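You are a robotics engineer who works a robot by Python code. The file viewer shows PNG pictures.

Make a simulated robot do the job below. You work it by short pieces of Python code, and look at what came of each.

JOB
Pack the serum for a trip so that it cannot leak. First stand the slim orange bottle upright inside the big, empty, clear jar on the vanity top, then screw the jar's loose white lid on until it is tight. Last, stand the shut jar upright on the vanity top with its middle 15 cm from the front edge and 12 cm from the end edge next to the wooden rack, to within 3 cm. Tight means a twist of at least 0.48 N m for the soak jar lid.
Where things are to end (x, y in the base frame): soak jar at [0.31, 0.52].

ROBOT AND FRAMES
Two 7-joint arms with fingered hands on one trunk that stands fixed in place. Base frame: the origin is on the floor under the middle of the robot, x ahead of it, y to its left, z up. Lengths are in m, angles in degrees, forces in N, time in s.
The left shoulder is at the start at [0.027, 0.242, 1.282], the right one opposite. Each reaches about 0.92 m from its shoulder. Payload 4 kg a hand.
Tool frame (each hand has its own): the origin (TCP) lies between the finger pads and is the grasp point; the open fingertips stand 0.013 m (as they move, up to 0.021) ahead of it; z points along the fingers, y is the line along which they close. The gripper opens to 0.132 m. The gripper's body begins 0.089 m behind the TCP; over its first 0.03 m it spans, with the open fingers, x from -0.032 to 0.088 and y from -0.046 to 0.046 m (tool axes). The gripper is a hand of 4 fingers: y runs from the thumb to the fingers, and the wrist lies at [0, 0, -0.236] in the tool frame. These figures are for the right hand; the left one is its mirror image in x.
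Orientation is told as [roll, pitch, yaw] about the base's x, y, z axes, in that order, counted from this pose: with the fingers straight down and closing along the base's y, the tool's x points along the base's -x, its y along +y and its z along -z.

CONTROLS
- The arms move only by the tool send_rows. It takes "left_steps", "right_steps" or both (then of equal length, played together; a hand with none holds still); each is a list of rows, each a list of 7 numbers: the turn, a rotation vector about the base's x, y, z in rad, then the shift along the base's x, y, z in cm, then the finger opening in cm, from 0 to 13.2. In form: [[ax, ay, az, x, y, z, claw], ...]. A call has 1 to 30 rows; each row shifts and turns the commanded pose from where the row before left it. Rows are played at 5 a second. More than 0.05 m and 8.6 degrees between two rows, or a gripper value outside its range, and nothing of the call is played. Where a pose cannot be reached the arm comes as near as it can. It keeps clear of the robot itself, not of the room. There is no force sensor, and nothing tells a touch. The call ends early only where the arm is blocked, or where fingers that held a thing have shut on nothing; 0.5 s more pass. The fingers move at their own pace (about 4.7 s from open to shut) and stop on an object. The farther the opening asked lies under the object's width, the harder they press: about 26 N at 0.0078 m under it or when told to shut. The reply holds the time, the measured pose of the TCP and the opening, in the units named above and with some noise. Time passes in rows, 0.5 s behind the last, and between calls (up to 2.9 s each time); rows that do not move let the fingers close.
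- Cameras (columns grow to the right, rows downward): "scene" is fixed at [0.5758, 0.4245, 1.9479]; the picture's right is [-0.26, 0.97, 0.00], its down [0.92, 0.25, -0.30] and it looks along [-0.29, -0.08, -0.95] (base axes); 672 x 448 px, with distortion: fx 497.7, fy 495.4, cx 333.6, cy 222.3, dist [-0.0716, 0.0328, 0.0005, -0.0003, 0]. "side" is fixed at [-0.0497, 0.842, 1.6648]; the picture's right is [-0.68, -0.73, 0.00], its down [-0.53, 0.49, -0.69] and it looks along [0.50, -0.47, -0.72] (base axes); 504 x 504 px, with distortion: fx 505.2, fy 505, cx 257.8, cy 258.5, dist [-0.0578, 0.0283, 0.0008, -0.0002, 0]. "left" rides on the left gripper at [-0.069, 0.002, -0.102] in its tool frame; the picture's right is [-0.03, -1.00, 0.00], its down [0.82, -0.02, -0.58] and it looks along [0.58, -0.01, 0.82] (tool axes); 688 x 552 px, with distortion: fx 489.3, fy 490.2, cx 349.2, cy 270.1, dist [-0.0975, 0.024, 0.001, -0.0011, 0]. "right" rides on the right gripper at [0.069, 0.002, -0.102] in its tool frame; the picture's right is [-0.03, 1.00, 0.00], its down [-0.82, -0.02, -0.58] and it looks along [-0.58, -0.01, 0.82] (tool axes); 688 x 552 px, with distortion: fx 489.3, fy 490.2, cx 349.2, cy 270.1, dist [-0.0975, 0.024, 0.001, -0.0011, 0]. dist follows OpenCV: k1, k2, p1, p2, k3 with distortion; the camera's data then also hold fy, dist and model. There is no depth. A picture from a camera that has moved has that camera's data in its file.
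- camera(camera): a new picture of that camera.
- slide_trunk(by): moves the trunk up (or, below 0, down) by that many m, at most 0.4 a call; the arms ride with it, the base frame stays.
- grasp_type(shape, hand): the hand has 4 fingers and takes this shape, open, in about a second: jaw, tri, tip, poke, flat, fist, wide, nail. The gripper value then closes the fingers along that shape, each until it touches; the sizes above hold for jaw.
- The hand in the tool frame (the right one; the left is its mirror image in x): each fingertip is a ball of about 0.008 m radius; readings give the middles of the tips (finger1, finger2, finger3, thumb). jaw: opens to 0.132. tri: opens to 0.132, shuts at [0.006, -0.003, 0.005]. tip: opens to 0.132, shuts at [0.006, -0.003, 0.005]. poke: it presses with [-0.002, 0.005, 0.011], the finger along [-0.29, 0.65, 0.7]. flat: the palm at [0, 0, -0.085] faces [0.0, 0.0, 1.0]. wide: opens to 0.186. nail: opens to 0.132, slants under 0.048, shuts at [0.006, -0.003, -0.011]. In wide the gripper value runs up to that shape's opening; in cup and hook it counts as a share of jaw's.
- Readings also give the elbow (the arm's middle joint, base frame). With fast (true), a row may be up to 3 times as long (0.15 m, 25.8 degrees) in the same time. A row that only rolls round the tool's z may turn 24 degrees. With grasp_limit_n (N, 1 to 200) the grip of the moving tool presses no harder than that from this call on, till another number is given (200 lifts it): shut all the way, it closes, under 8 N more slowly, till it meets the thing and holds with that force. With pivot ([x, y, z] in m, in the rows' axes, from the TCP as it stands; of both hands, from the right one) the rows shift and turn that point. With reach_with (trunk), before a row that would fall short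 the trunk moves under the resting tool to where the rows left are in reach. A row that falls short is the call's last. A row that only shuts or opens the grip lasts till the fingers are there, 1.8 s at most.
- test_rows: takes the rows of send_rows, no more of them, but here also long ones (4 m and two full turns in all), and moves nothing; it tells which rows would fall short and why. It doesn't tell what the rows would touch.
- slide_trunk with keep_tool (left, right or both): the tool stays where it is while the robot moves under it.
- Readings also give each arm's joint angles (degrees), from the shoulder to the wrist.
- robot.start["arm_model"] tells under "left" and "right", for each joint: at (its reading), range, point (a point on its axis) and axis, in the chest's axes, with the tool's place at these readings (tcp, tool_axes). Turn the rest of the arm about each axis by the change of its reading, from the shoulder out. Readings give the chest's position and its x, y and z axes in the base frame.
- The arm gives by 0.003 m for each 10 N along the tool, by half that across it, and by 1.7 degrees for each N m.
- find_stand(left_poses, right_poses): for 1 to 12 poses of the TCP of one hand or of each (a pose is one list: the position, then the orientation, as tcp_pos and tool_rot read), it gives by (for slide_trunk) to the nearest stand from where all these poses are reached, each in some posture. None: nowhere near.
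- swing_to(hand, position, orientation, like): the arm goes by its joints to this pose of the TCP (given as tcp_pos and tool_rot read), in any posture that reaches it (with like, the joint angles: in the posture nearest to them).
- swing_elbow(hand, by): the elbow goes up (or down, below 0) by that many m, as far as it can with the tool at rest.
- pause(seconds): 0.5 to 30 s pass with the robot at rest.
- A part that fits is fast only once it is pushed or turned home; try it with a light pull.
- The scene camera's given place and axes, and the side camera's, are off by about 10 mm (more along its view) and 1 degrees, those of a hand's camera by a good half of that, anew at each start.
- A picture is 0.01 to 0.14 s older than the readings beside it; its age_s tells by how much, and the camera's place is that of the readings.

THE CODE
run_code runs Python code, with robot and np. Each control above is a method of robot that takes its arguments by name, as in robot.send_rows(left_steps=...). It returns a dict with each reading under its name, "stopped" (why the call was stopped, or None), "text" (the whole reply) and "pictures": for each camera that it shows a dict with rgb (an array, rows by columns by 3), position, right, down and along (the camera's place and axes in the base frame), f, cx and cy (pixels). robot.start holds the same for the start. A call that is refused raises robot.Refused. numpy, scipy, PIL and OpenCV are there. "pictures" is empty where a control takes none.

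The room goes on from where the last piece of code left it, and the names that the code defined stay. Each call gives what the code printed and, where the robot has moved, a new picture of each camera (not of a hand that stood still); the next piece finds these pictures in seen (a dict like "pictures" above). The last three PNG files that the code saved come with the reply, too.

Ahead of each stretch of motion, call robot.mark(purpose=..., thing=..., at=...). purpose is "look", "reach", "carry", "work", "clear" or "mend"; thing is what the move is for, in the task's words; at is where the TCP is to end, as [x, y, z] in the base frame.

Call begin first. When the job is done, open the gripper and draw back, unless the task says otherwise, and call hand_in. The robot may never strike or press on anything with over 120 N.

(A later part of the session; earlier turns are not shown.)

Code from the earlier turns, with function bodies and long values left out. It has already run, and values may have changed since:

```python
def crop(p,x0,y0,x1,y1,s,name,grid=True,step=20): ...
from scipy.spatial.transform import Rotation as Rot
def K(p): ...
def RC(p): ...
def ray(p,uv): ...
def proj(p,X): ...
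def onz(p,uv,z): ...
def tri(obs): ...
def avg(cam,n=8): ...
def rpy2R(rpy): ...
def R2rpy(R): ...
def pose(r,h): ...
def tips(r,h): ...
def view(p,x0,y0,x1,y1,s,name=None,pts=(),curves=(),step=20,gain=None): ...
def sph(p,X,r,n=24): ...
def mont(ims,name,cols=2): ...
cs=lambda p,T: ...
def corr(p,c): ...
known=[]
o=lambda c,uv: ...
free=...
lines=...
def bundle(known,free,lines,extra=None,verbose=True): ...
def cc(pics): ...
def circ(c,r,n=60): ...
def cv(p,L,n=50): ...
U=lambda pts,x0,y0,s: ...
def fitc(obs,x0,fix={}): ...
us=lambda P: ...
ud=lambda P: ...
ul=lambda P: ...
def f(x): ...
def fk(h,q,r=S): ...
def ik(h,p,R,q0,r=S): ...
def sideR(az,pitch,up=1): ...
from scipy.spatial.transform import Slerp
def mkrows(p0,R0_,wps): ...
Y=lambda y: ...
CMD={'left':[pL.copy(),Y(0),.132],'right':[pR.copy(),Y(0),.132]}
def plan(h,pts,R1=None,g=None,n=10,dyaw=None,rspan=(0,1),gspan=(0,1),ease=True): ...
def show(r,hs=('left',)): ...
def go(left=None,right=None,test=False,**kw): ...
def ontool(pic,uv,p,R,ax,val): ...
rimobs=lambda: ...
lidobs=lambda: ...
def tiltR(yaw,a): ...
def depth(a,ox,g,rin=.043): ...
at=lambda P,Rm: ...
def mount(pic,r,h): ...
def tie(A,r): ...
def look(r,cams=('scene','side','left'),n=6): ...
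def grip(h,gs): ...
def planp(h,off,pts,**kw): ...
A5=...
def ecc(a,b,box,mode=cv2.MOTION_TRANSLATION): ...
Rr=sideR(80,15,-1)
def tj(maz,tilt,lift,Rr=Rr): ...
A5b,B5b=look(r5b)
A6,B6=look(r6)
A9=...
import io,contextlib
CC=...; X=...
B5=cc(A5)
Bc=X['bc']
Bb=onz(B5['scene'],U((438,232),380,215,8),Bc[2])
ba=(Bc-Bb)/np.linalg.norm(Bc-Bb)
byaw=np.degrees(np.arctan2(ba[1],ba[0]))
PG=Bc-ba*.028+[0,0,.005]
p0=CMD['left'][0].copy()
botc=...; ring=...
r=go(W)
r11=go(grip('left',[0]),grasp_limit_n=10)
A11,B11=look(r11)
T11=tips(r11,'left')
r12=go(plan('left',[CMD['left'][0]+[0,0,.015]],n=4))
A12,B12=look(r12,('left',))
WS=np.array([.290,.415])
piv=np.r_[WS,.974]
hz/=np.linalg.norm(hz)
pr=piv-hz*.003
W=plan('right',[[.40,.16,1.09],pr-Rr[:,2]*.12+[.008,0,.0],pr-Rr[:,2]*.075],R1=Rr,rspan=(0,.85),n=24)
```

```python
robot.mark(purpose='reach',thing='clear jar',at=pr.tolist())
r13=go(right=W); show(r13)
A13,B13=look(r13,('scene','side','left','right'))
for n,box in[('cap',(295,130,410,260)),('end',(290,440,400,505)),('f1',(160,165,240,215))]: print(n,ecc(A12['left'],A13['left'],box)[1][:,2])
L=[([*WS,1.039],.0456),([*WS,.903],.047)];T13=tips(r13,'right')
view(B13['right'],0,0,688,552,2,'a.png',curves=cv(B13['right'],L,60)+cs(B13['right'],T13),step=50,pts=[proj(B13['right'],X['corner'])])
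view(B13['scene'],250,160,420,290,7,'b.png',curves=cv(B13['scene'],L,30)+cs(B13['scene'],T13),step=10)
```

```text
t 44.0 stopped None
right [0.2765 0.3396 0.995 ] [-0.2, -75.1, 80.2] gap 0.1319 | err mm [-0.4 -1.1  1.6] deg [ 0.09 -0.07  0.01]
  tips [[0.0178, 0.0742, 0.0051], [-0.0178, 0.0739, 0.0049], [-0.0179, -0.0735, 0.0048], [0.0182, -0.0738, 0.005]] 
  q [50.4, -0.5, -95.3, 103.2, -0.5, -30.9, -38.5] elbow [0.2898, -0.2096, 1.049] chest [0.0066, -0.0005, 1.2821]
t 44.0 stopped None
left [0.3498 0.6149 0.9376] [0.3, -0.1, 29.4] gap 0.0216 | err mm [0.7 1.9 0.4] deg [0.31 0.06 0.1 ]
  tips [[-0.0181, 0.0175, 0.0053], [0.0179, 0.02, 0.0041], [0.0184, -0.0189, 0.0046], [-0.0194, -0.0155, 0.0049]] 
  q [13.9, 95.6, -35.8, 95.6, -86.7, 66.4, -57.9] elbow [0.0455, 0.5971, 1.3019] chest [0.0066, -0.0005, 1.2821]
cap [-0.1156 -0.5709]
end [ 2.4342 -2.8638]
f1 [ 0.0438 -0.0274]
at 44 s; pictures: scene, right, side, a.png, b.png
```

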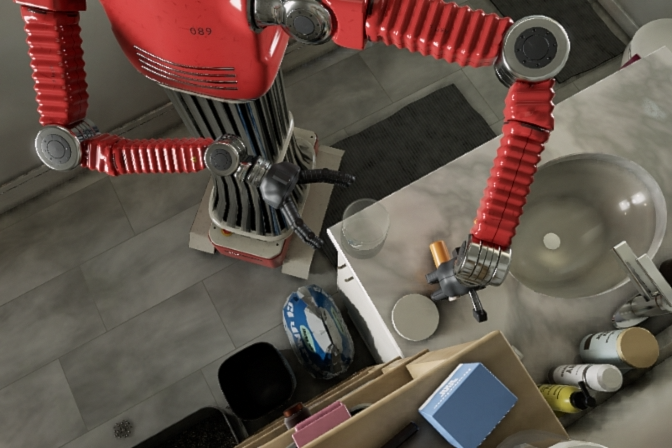

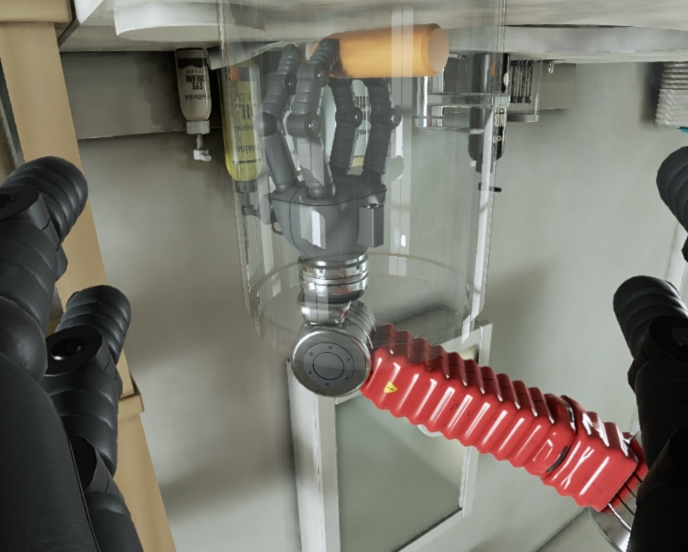

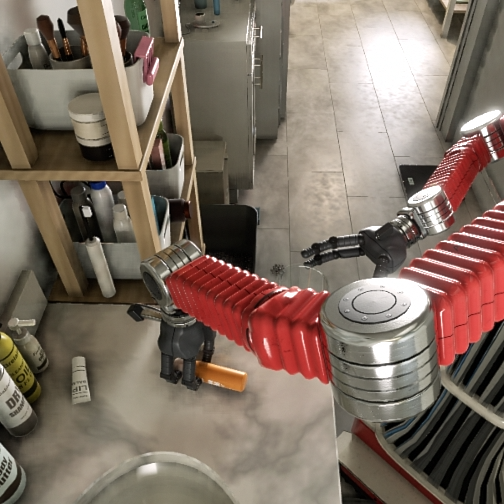

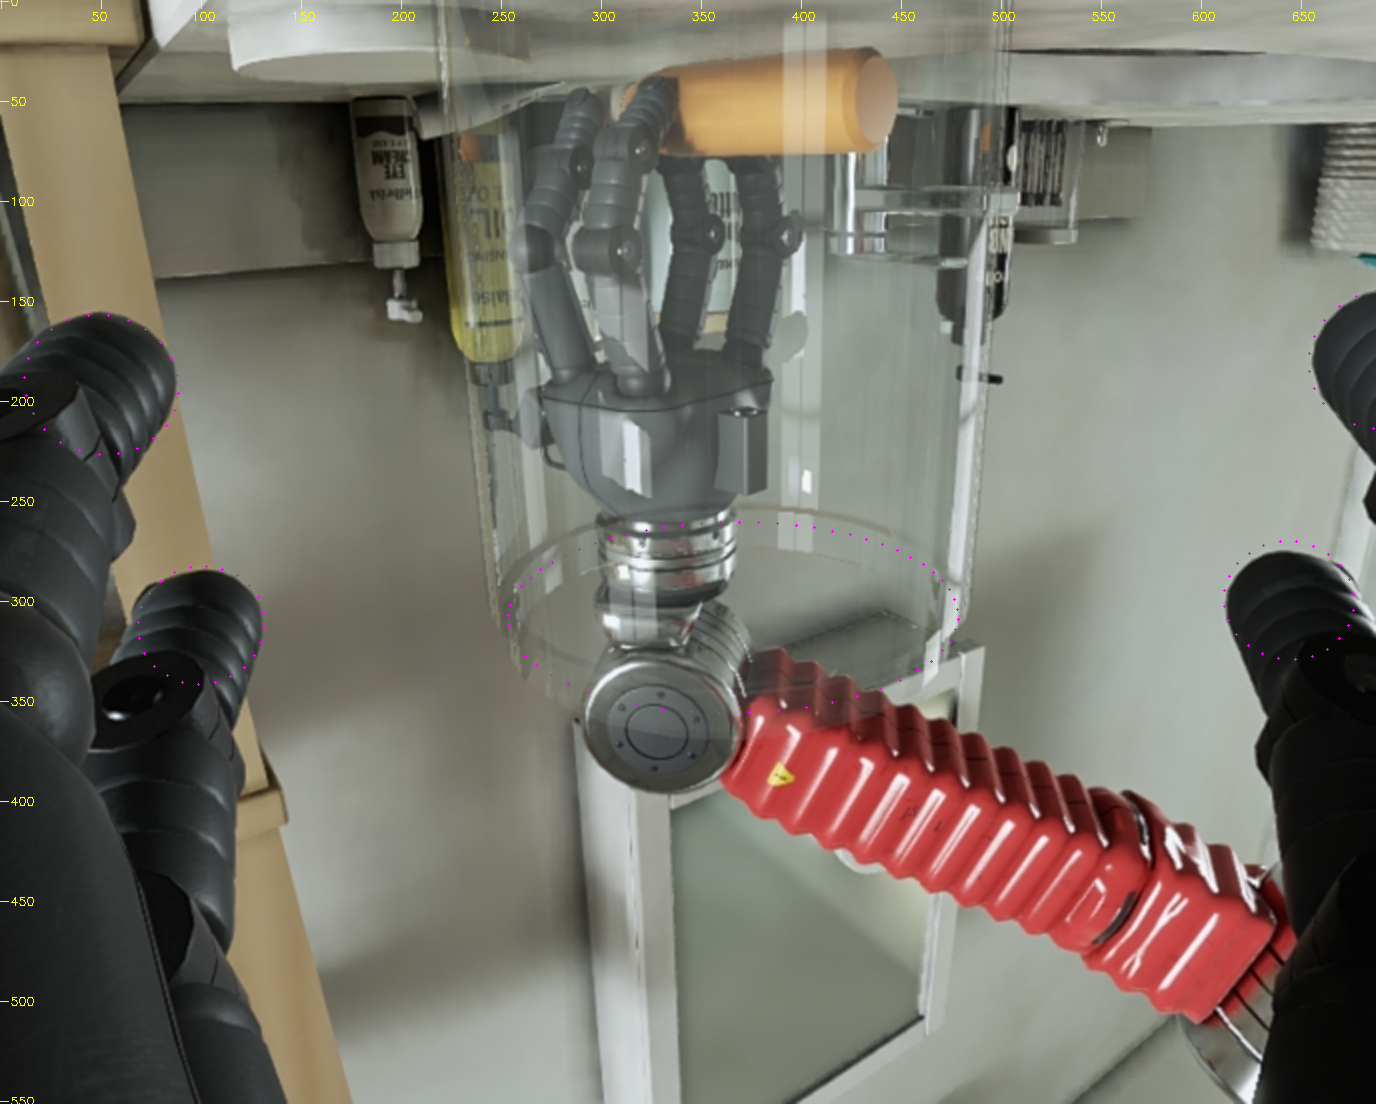

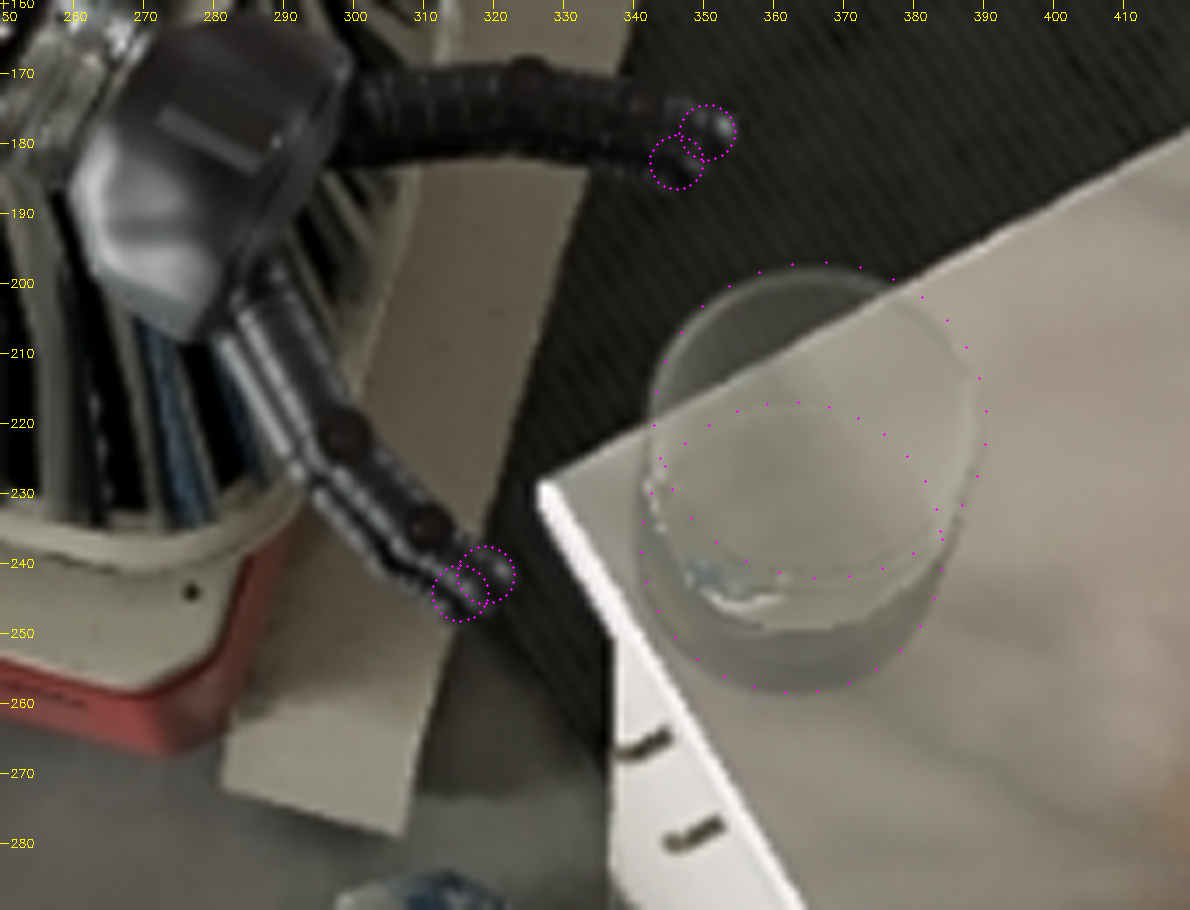

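```python
pr=pr+[.0005,0,-.001]
r=go(right=plan('right',[pr],g=.112,gspan=(.4,1),n=7))
r14=go(right=grip('right',[0]),grasp_limit_n=24); show(r14)
A14,B14=look(r14,('scene','side','left','right'))
def creep(a,b):
    for n,box in[('cap',(295,130,410,260)),('end',(290,440,400,505)),('f1',(160,165,240,215)),('th',(440,185,520,230))]: print(n,ecc(a['left'],b['left'],box)[1][:,2],end=' ')
    print()
creep(A13,A14)
T14=tips(r14,'right');print(T14)
view(B14['right'],0,0,688,552,2,'a.png',curves=cv(B14['right'],L,60)+cs(B14['right'],T14),step=50)
view(B14['scene'],280,160,420,290,7,'b.png',curves=cv(B14['scene'],L,30)+cs(B14['scene'],T14),step=10)
mont([view(A['left'],160,120,540,510,2.2,step=50) for A in(A12,A14)],'c.png')
```

```text
t 45.8 stopped None
right [0.2886 0.4114 0.974 ] [-0.2, -75.1, 80.2] gap 0.1116 | err mm [-1.4 -0.6  1. ] deg [ 0.09 -0.07  0.01]
  tips [[0.018, 0.0593, 0.0066], [-0.0181, 0.0585, 0.0081], [-0.0182, -0.0588, 0.0071], [0.0181, -0.0619, 0.0067]] 
  q [49.1, -11.7, -95.3, 85.6, -0.6, -24.5, -38.6] elbow [0.2767, -0.1417, 1.0515] chest [0.0065, -0.0005, 1.2821]
t 47.6 stopped None
right [0.289  0.4111 0.9738] [-0.2, -75.1, 80.2] gap 0.0856 | err mm [-1.  -0.9  0.8] deg [ 0.09 -0.07  0.01]
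  tips [[0.018, 0.0494, 0.0048], [-0.0182, 0.0513, 0.0042], [-0.0186, -0.0522, 0.0057], [0.0179, -0.0519, 0.0049]] 
  q [49.2, -11.7, -95.3, 85.6, -0.6, -24.5, -38.6] elbow [0.2741, -0.1402, 1.0504] chest [0.0066, -0.0005, 1.2821]
t 47.6 stopped None
left [0.3499 0.6149 0.9376] [0.3, -0.1, 29.4] gap 0.0216 | err mm [0.8 1.9 0.4] deg [0.31 0.06 0.1 ]
  tips [[-0.0181, 0.0175, 0.0053], [0.0179, 0.02, 0.0041], [0.0184, -0.0189, 0.0046], [-0.0194, -0.0155, 0.0049]] 
  q [13.9, 95.6, -35.8, 95.6, -86.7, 66.4, -57.9] elbow [0.0455, 0.5971, 1.3019] chest [0.0066, -0.0005, 1.2821]
cap [-0.0034  0.005 ] end [-0.0523 -0.0264] f1 [ 0.0009 -0.0033] th [ 0.0192 -0.0163] 
[[0.2404 0.4197 0.9551]
 [0.24   0.4286 0.9903]
 [0.3422 0.4122 0.9904]
 [0.3402 0.4022 0.9553]]
at 48 s; pictures: scene, right, side, a.png, b.png, c.png
```

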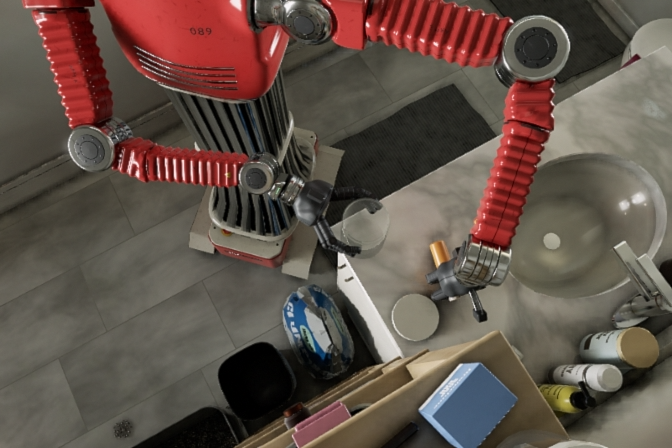

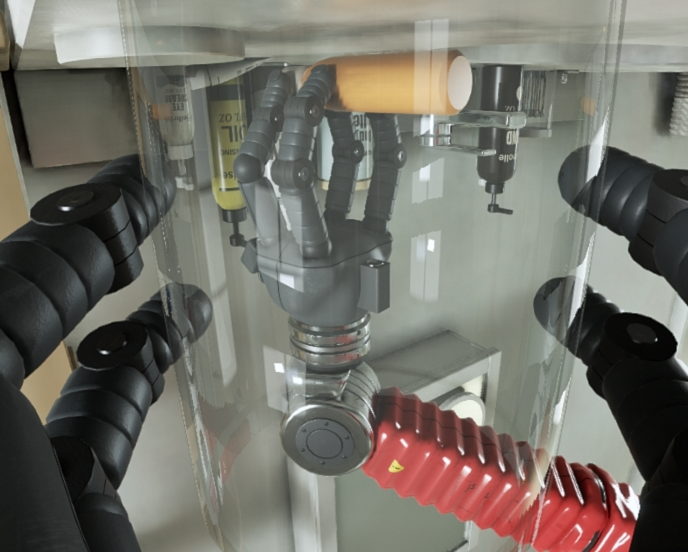

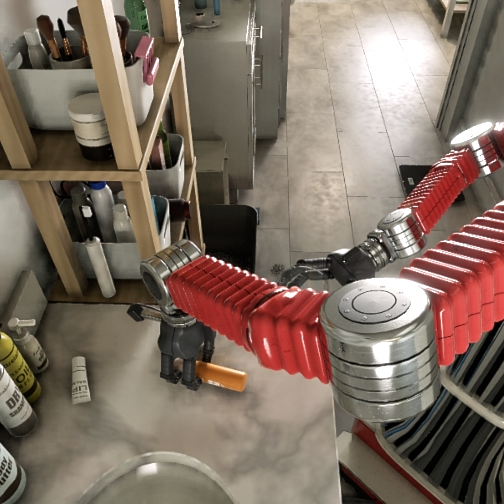

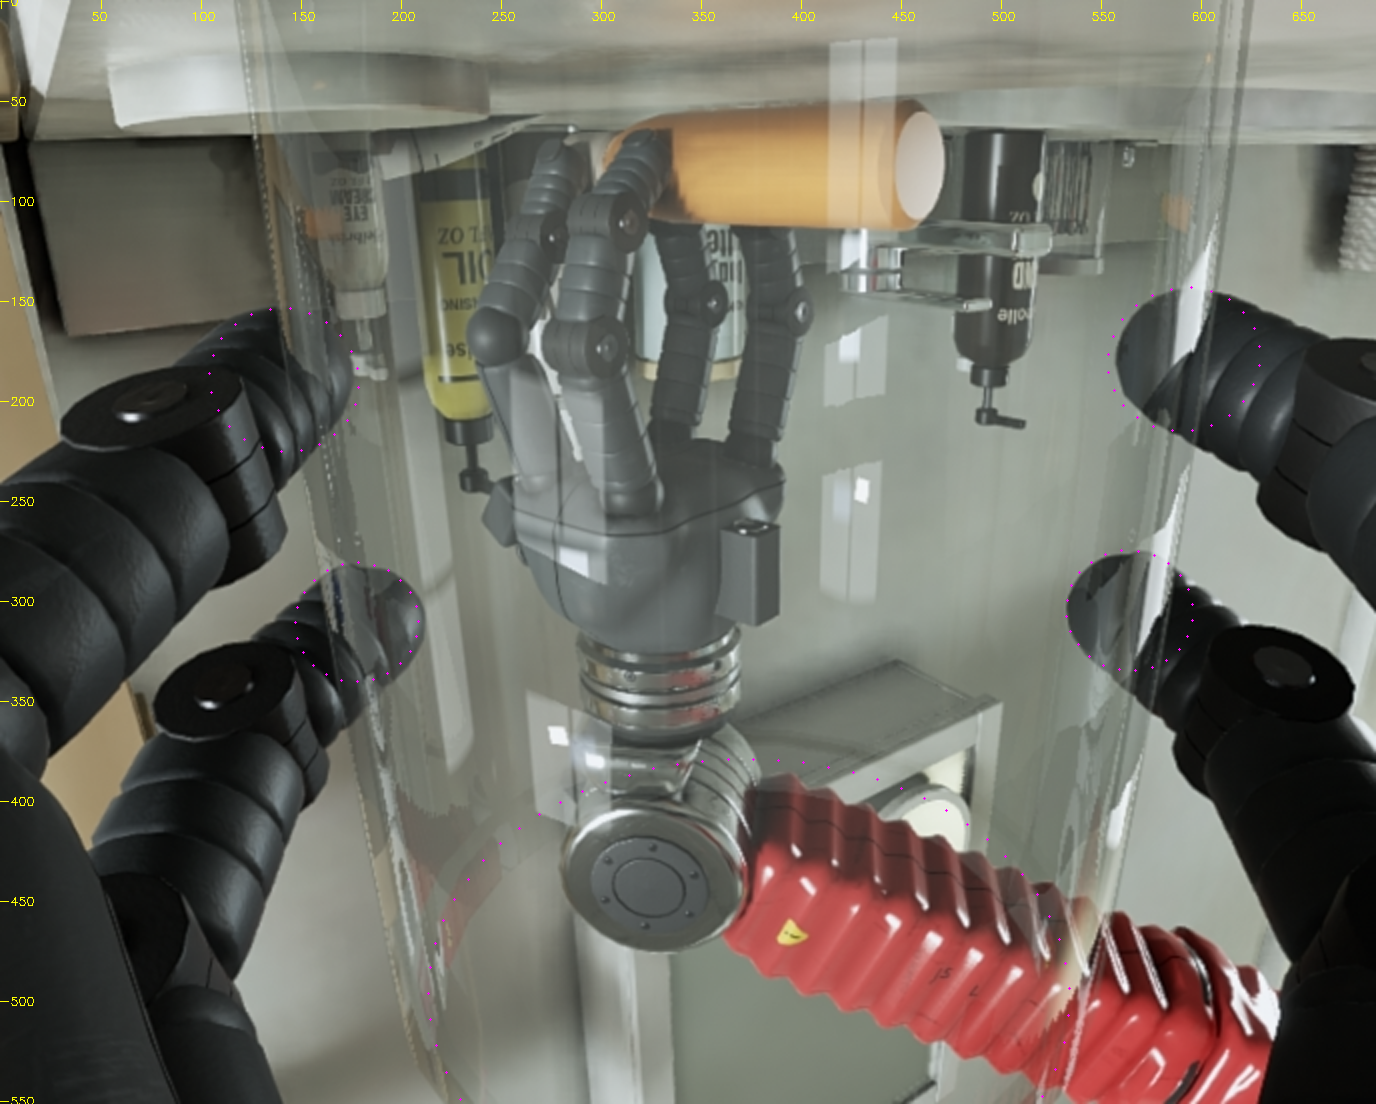

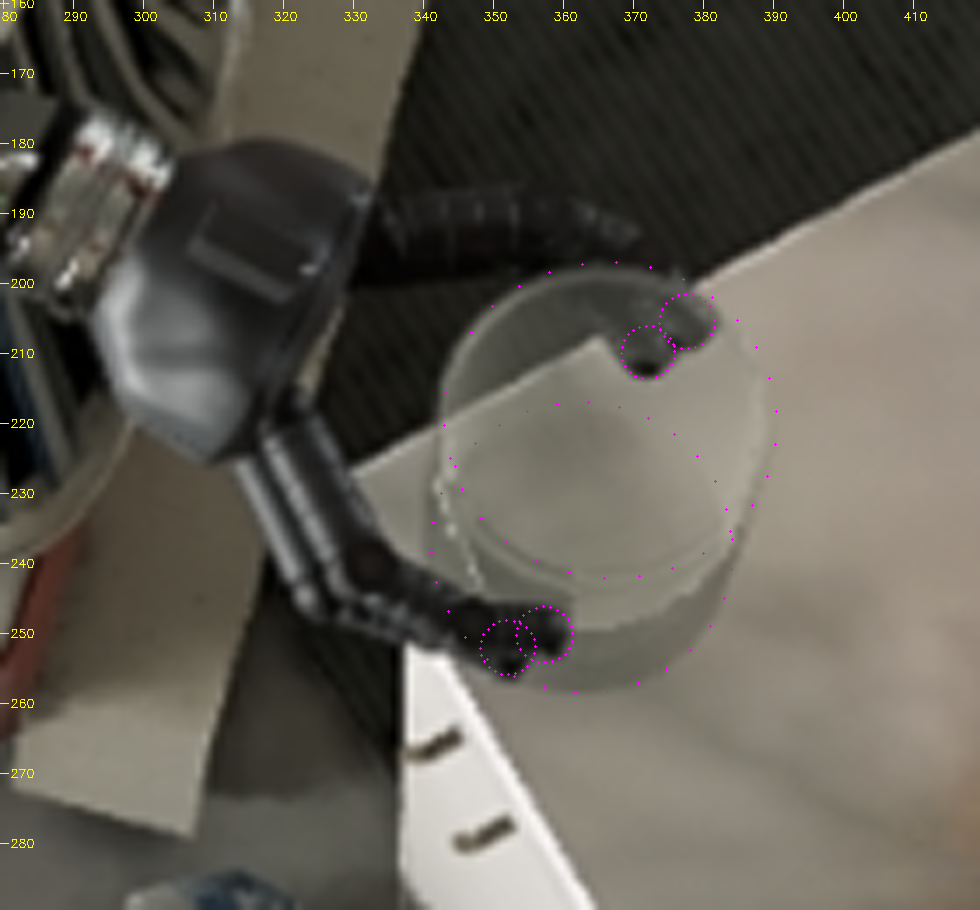

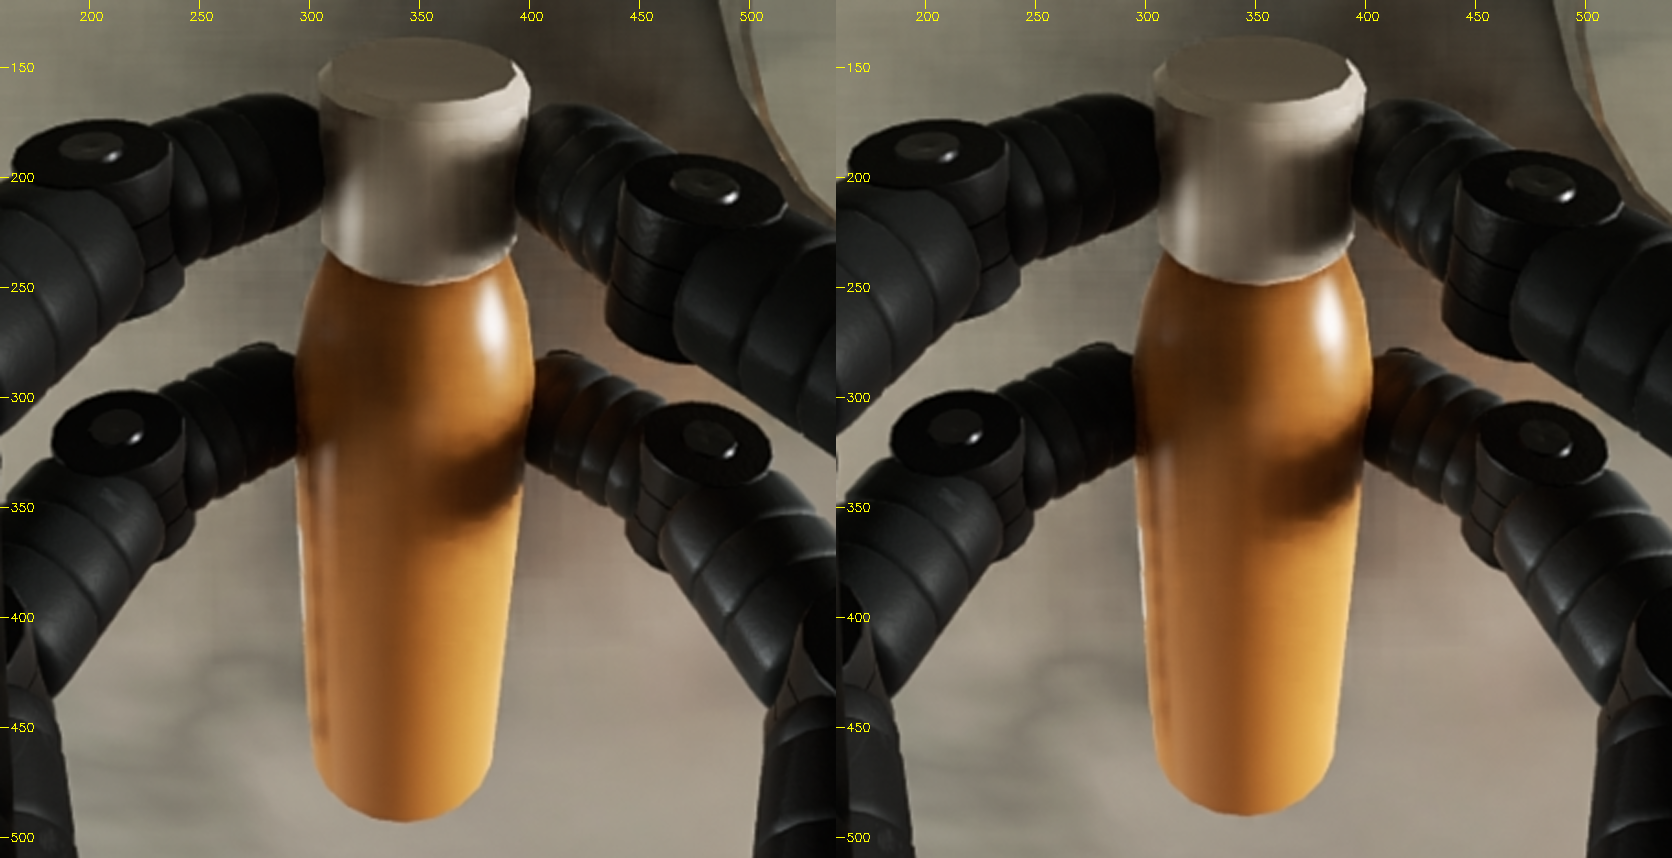

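```python
GR=[CMD['right'][0].copy(),CMD['right'][1].copy()]
pRm,RRm=pose(r14,'right'); WS=np.array([.2905,.414]); piv=np.r_[WS,.974]
JOFF=RRm.T@(piv-pRm); JAX=RRm.T@[0,0,1.]
maz,tilt=17,55
m=np.array([np.cos(np.radians(maz)),np.sin(np.radians(maz)),0]); Q=Rot.from_rotvec(np.cross([0,0,1],m)*np.radians(tilt)).as_matrix()
pv0=GR[0]+GR[1]@JOFF
N=24
def tiltpath(n,t0=0,t1=1):
    W=[]
    for t in np.linspace(t0,t1,n+1)[1:]:
        ss=lambda u:(lambda v:v*v*(3-2*v))(np.clip(u,0,1))
        R=Rot.from_rotvec(np.cross([0,0,1],m)*np.radians(tilt)*ss((t-.1)/.9)).as_matrix()@GR[1]
        W.append((pv0+[0,0,.03*ss(t/.42)]-R@JOFF,R,0))
    return W
WR=tiltpath(N)
def jarpts(p,R):
    c=p+R@JOFF;a=R@JAX; return np.concatenate([ring(c+a*h,a,.047,36) for h in(-.0725,.065)]),c,a
print('jar low',[round(jarpts(p,R)[0][:,2].min()-.9015,3) for p,R,g in WR])
print('hand low',[round(min((p+R@[x,y,z])[2] for x,y,z in[(.028,.07,-.015),(.028,-.07,-.015),(.028,-.07,-.047),(.026,-.06,.013)])-.9015,3) for p,R,g in WR[::3]])
pv=pv0+[0,0,.03]; ax=Q[:,2]; dn=Q@m
BO=np.array([0,.001,.007])
def lpose(out,offs,roll=-15,inc=33):
    R=tiltR(maz,-inc); R=Rot.from_rotvec(-R[:,0]*np.radians(roll)).as_matrix()@R
    return pv+ax*(.065+out)+dn*offs-R@BO,R
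pl0,Rl=lpose(.115,.008); pl1,_=lpose(.033,.024)
print(pl0,pl1,'wrist',pl1-.236*Rl[:,2])
p0=CMD['left'][0]
WL=plan('left',[p0+[.02,-.008,.05],[.418,.55,1.065],pl0],R1=Rl,rspan=(.2,1),n=N)
for (p,R,g),(p2,R2,_) in zip(WL[::2],WR[::2]):
    b=ring(p+R@(BO+[.095,0,0]),R[:,0],.016); J,c,a=jarpts(p2,R2)
    print(np.round(p,3),'bot low',round(b[:,2].min()-.9015,3),'dist rim',round(min(np.linalg.norm(J-q,axis=1).min() for q in b),3),'out',round(((b-c)@a).min()-.065,3),'cam',np.round(p+R@[-.088,0,-.09],3))
ins=[(pl1,Rl,0),(pl1-Rl[:,2]*.04+ax*.012,Rl,.05)]
print(robot.test_rows(left_steps=mkrows(*CMD['left'][:2],WL+ins),right_steps=mkrows(*CMD['right'][:2],WR+WR[-1:]*2))['text'])
```

```text
jar low [np.float64(-0.0), np.float64(0.002), np.float64(0.005), np.float64(0.009), np.float64(0.012), np.float64(0.015), np.float64(0.018), np.float64(0.019), np.float64(0.02), np.float64(0.019), np.float64(0.018), np.float64(0.017), np.float64(0.016), np.float64(0.015), np.float64(0.015), np.float64(0.016), np.float64(0.016), np.float64(0.017), np.float64(0.018), np.float64(0.019), np.float64(0.02), np.float64(0.021), np.float64(0.022), np.float64(0.022)]
hand low [np.float64(0.044), np.float64(0.053), np.float64(0.06), np.float64(0.06), np.float64(0.052), np.float64(0.046), np.float64(0.043), np.float64(0.041)]
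[0.433  0.4591 1.1058] [0.3775 0.4421 1.0456] wrist [0.2409 0.4642 1.2368]
[0.35  0.613 0.939] bot low 0.014 dist rim 0.097 out -0.123 cam [0.426 0.656 1.029]
[0.353 0.612 0.948] bot low 0.024 dist rim 0.097 out -0.119 cam [0.43  0.655 1.038]
[0.359 0.61  0.965] bot low 0.041 dist rim 0.098 out -0.109 cam [0.436 0.653 1.056]
[0.369 0.605 0.987] bot low 0.058 dist rim 0.101 out -0.097 cam [0.442 0.647 1.08 ]
[0.383 0.596 1.011] bot low 0.077 dist rim 0.096 out -0.077 cam [0.451 0.635 1.108]
[0.399 0.58  1.035] bot low 0.096 dist rim 0.071 out -0.05 cam [0.462 0.617 1.138]
[0.414 0.559 1.057] bot low 0.112 dist rim 0.044 out -0.023 cam [0.47  0.595 1.164]
[0.422 0.537 1.074] bot low 0.122 dist rim 0.022 out -0.005 cam [0.47  0.571 1.185]
[0.428 0.513 1.087] bot low 0.129 dist rim 0.012 out 0.008 cam [0.468 0.546 1.202]
[0.431 0.49  1.097] bot low 0.133 dist rim 0.016 out 0.015 cam [0.464 0.521 1.214]
[0.433 0.471 1.103] bot low 0.135 dist rim 0.027 out 0.018 cam [0.459 0.502 1.222]
[0.433 0.461 1.105] bot low 0.134 dist rim 0.033 out 0.019 cam [0.453 0.491 1.226]
every row is in reach
left fingertips at the last pose, as now bent (base frame): [[0.377, 0.471, 1.087], [0.348, 0.464, 1.067], [0.354, 0.427, 1.075], [0.383, 0.438, 1.095]]
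right fingertips at the last pose, as now bent (base frame): [[0.244, 0.422, 1.032], [0.271, 0.439, 1.049], [0.334, 0.41, 0.974], [0.308, 0.392, 0.957]]
at 48 s; pictures: scene, side
```

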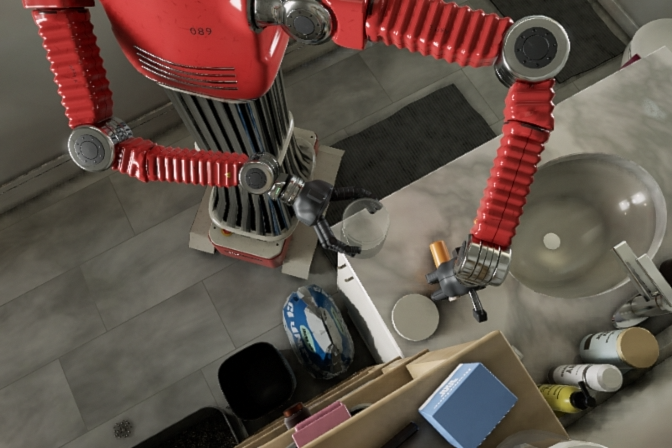

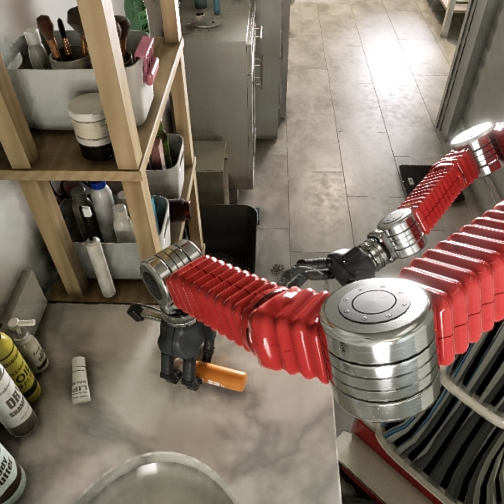

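```python
robot.mark(purpose='carry',thing='slim orange bottle',at=pl1.tolist())
Rm=Slerp([0,1],Rot.from_matrix([CMD['left'][1],Rl]))(.7).as_matrix()
WL=plan('left',[p0+[.022,-.008,.052],[.413,.566,1.055]],R1=Rm,rspan=(.25,1),n=20); WR=tiltpath(20)
if go(WL,WR,test=True):
    r15=go(WL,WR)
    A15,B15=look(r15,('scene','side','left','right'))
    creep(A14,A15)
    def jarc(p,r):
        pp,RR=pose(r,'right');c=pp+RR@JOFF;a=RR@JAX
        return [proj(p,ring(c+a*.065,a,.0456,40)),proj(p,ring(c-a*.071,a,.047,40))]
    view(B15['left'],0,0,688,552,2,'a.png',curves=jarc(B15['left'],r15),step=50)
    mont([view(B15['scene'],290,170,460,320,5,curves=jarc(B15['scene'],r15)),view(B15['side'],190,200,360,350,5,curves=jarc(B15['side'],r15))],'b.png')
    mont([view(A['right'],0,0,688,552,1.4,step=50) for A in(A14,A15)],'c.png')
```

```text
every row is in reach
left fingertips at the last pose, as now bent (base frame): [[0.425, 0.589, 1.054], [0.394, 0.58, 1.04], [0.404, 0.543, 1.047], [0.435, 0.557, 1.061]]
right fingertips at the last pose, as now bent (base frame): [[0.244, 0.422, 1.032], [0.271, 0.439, 1.049], [0.334, 0.41, 0.975], [0.308, 0.393, 0.957]]
t 52.2 stopped None
left [0.4127 0.5663 1.0537] [-11.3, -22.7, 20.0] gap 0.0216 | err mm [-0.3  0.3 -1.3] deg [-0.33 -0.01 -0.11]
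  tips [[-0.0181, 0.0175, 0.0053], [0.0179, 0.02, 0.0041], [0.0184, -0.0189, 0.0046], [-0.0194, -0.0155, 0.0049]] 
  q [27.3, 109.9, -43.7, 110.0, -77.5, 43.8, -66.3] elbow [0.0007, 0.5833, 1.3819] chest [0.0077, -0.0001, 1.2799]
right [0.2907 0.4119 1.0055] [55.2, -27.0, 31.8] gap 0.085 | err mm [-0.1 -0.4  0.5] deg [-0.11  0.22 -0.22]
  tips [[0.018, 0.0494, 0.0048], [-0.0182, 0.0513, 0.0042], [-0.0186, -0.0522, 0.0057], [0.0182, -0.0534, 0.0045]] 
  q [73.8, -16.9, -98.7, 75.8, 93.6, -24.8, -54.3] elbow [0.3384, -0.111, 1.1763] chest [0.0077, -0.0001, 1.2799]
cap [1.9766 0.3056] end [6.957  0.4213] f1 [ 0.3984 -0.4477] th [0.4759 0.1234]
at 52 s; pictures: scene, right, left, side, a.png, b.png, c.png
```

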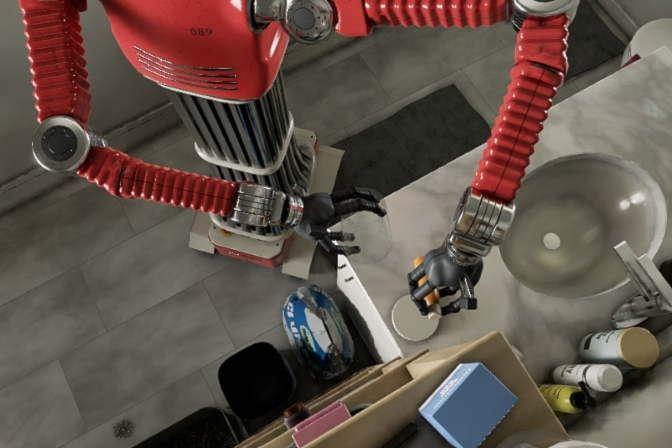

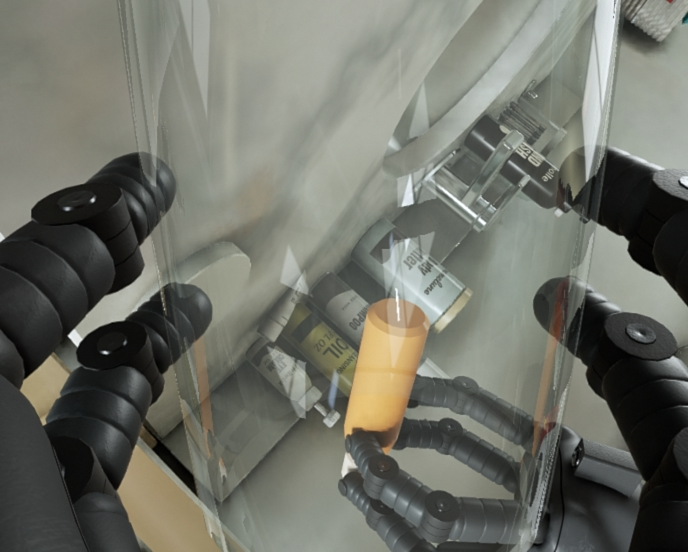

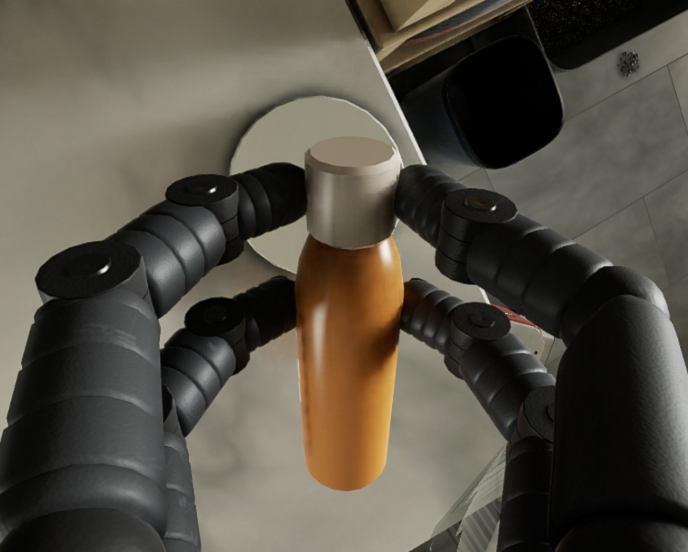

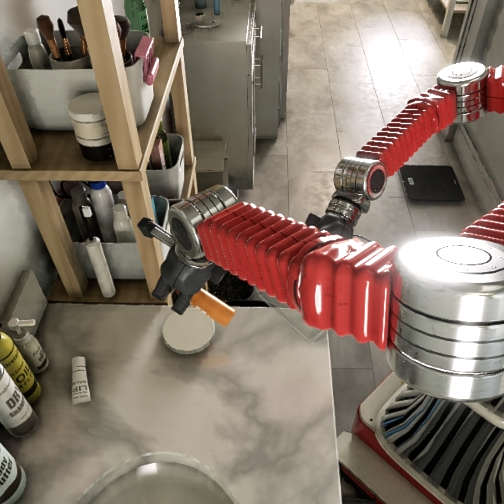

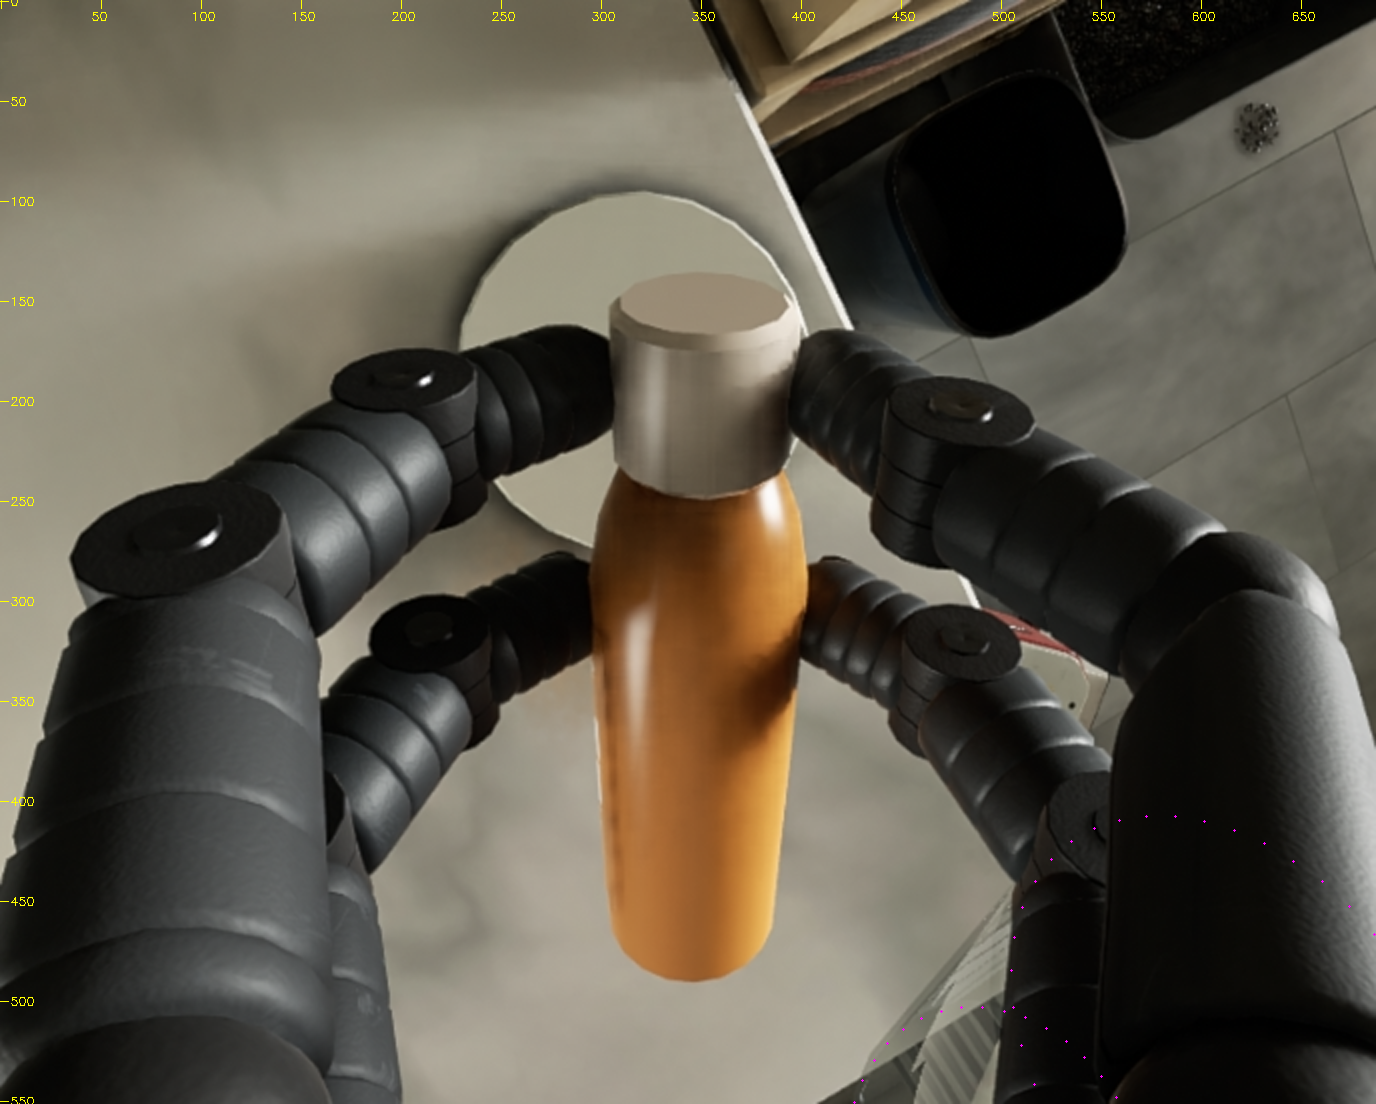

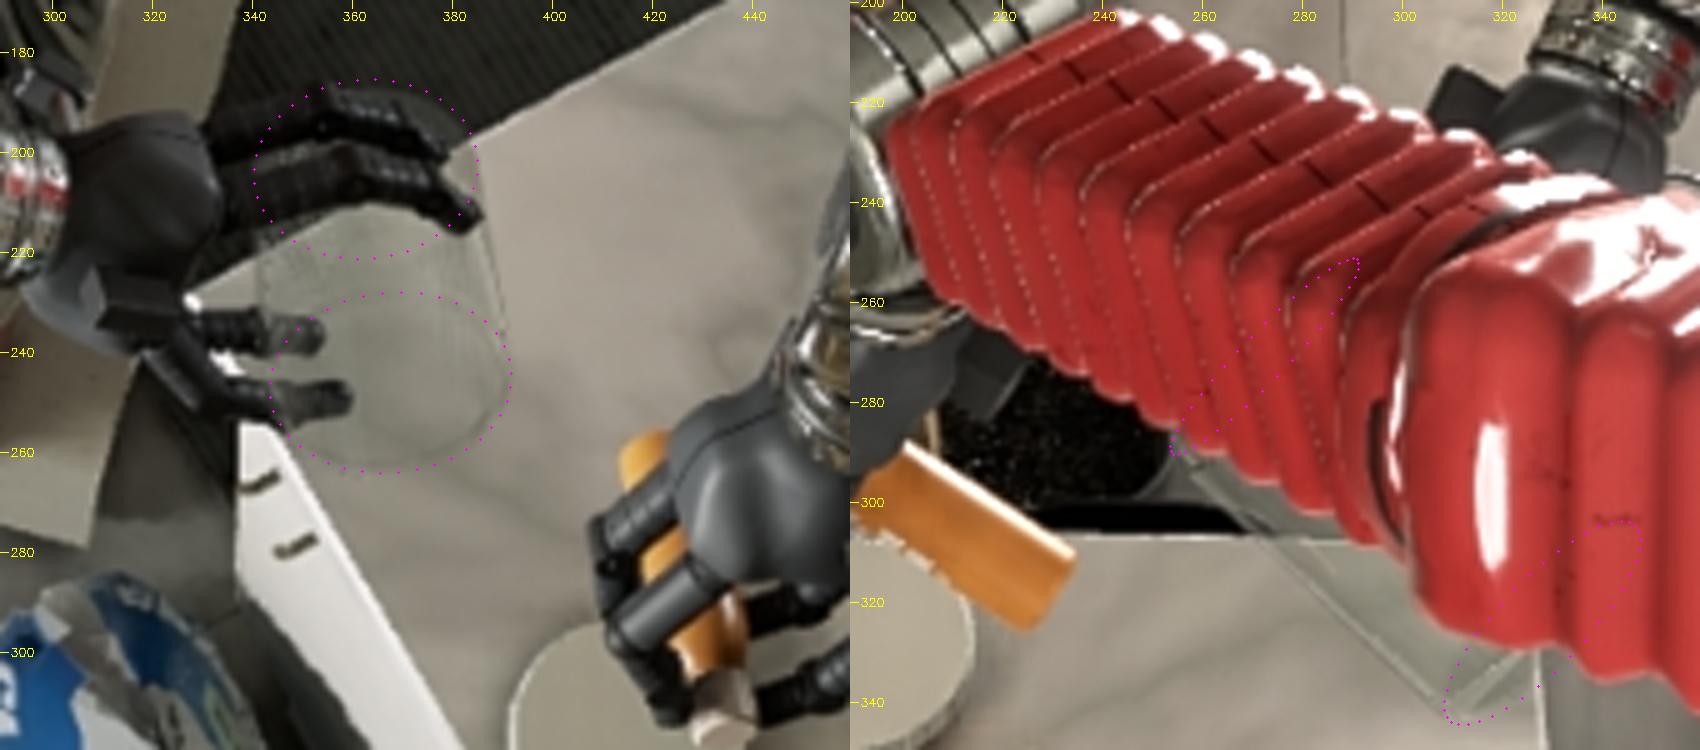

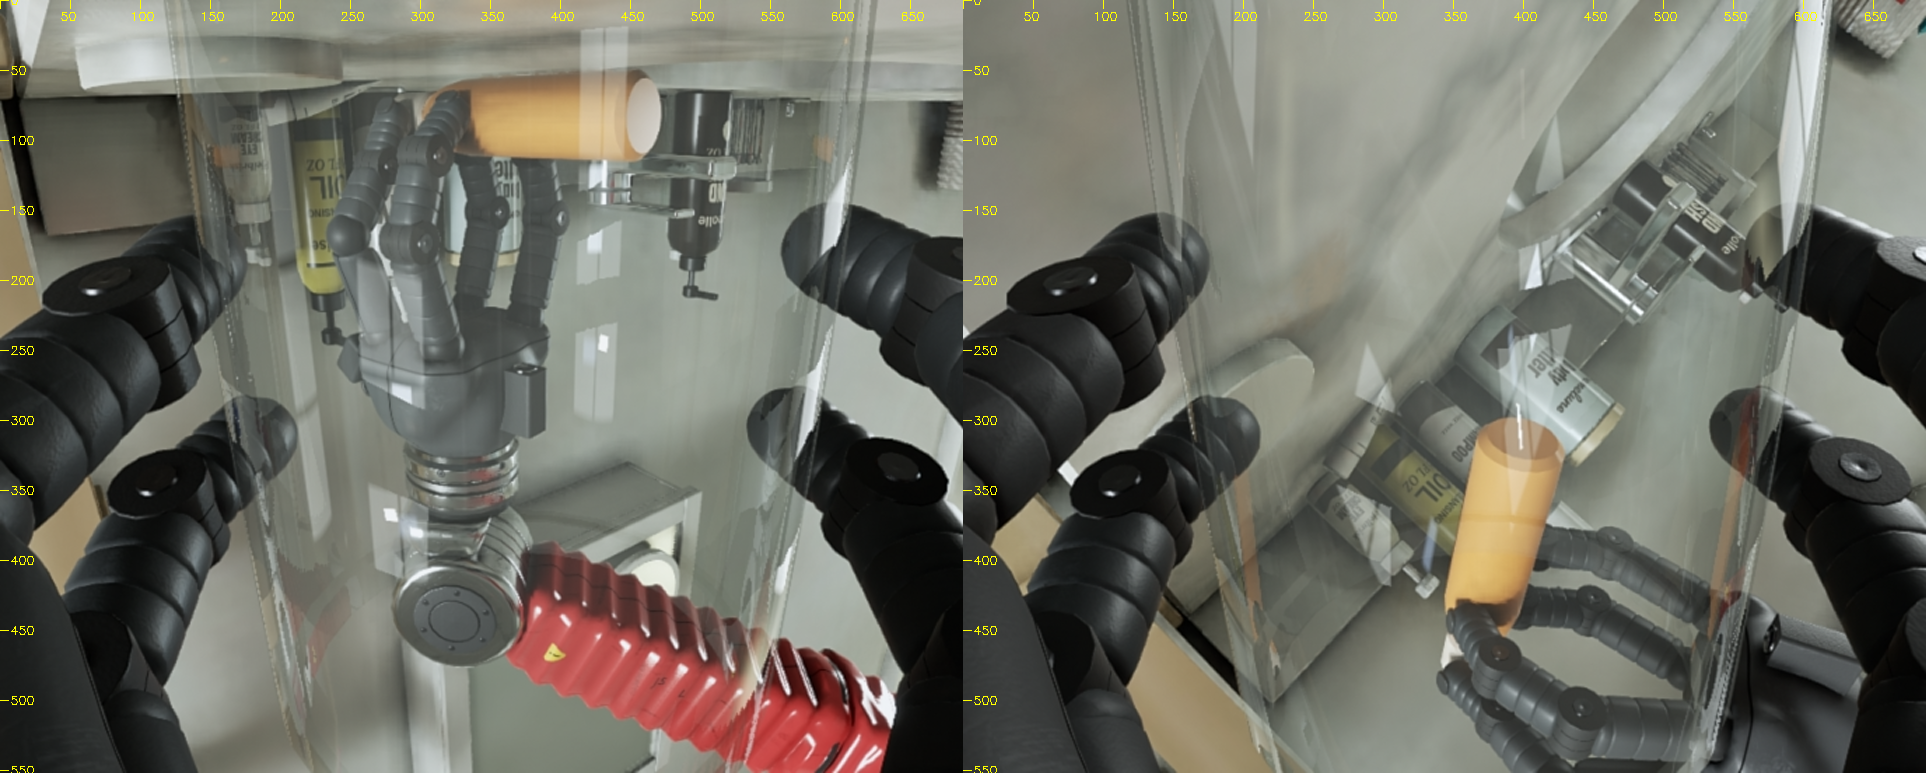

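```python
sdv=np.array([-m[1],m[0],0])
pa=lpose(.114,.008)[0]+sdv*.045; pb=lpose(.108,.008)[0]+sdv*.008; pc=lpose(.085,.010)[0]; pd=lpose(.045,.015)[0]
WL=plan('left',[pa,pb,pc,pd],R1=Rl,rspan=(0,.4),n=22)
J,c,a=jarpts(*pose(r15,'right'))
for p,R,g in WL:
    b=np.concatenate([ring(p+R@(BO+[x,0,0]),R[:,0],.016) for x in(.095,.08,.065,.05)])
    print(round(min(np.linalg.norm(J[36:]-q,axis=1).min() for q in b),3),round(((b-c)@a).min()-.065,3),end=' | ')
if go(WL,test=True):
    r16=go(WL); show(r16,('right',))
    A16,B16=look(r16,('scene','side','left','right')); creep(A15,A16)
    view(B16['left'],0,0,688,552,2,'a.png',curves=jarc(B16['left'],r16),step=50)
    mont([view(B16['scene'],290,170,460,320,5,curves=jarc(B16['scene'],r16)),view(B16['side'],190,200,360,350,5,curves=jarc(B16['side'],r16))],'b.png')
    view(B16['right'],0,0,688,552,2,'c.png',curves=jarc(B16['right'],r16),step=50)
```

```text
0.048 -0.001 | 0.046 0.001 | 0.043 0.003 | 0.039 0.006 | 0.033 0.009 | 0.028 0.013 | 0.023 0.016 | 0.02 0.018 | 0.019 0.019 | 0.019 0.019 | 0.017 0.017 | 0.018 0.015 | 0.024 0.013 | 0.025 0.006 | 0.025 -0.007 | 0.023 -0.017 | 0.022 -0.026 | 0.021 -0.034 | 0.019 -0.041 | 0.018 -0.046 | 0.019 -0.049 | 0.019 -0.051 | every row is in reach
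left fingertips at the last pose, as now bent (base frame): [[0.396, 0.466, 1.062], [0.367, 0.459, 1.042], [0.373, 0.421, 1.05], [0.402, 0.433, 1.07]]
t 56.9 stopped None
left [0.3815 0.4445 1.0607] [-14.9, -33.1, 16.9] gap 0.0218 | err mm [-0.5  1.   0.8] deg [ 0.11 -0.07 -0.05]
  tips [[-0.0181, 0.0175, 0.0053], [0.0176, 0.0212, 0.0051], [0.0184, -0.0189, 0.0046], [-0.0194, -0.0155, 0.0049]] 
  q [29.4, 117.4, -50.4, 136.0, -109.5, 27.0, -32.5] elbow [-0.0245, 0.5694, 1.4161] chest [0.0076, -0.0001, 1.2799]
t 56.9 stopped None
right [0.2905 0.4119 1.0056] [55.2, -27.0, 31.9] gap 0.085 | err mm [-0.3 -0.4  0.6] deg [-0.11  0.22 -0.12]
  tips [[0.018, 0.0494, 0.0048], [-0.0182, 0.0513, 0.0042], [-0.0186, -0.0522, 0.0057], [0.0182, -0.0534, 0.0045]] 
  q [73.8, -16.9, -98.7, 75.8, 93.6, -24.8, -54.3] elbow [0.3384, -0.111, 1.1763] chest [0.0076, -0.0001, 1.2799]
cap [-3.4451  8.4938] end [  6.5418 -42.9462] f1 [-0.0969  0.1407] th [-0.2018  0.202 ]
at 57 s; pictures: scene, left, side, a.png, b.png, c.png
```

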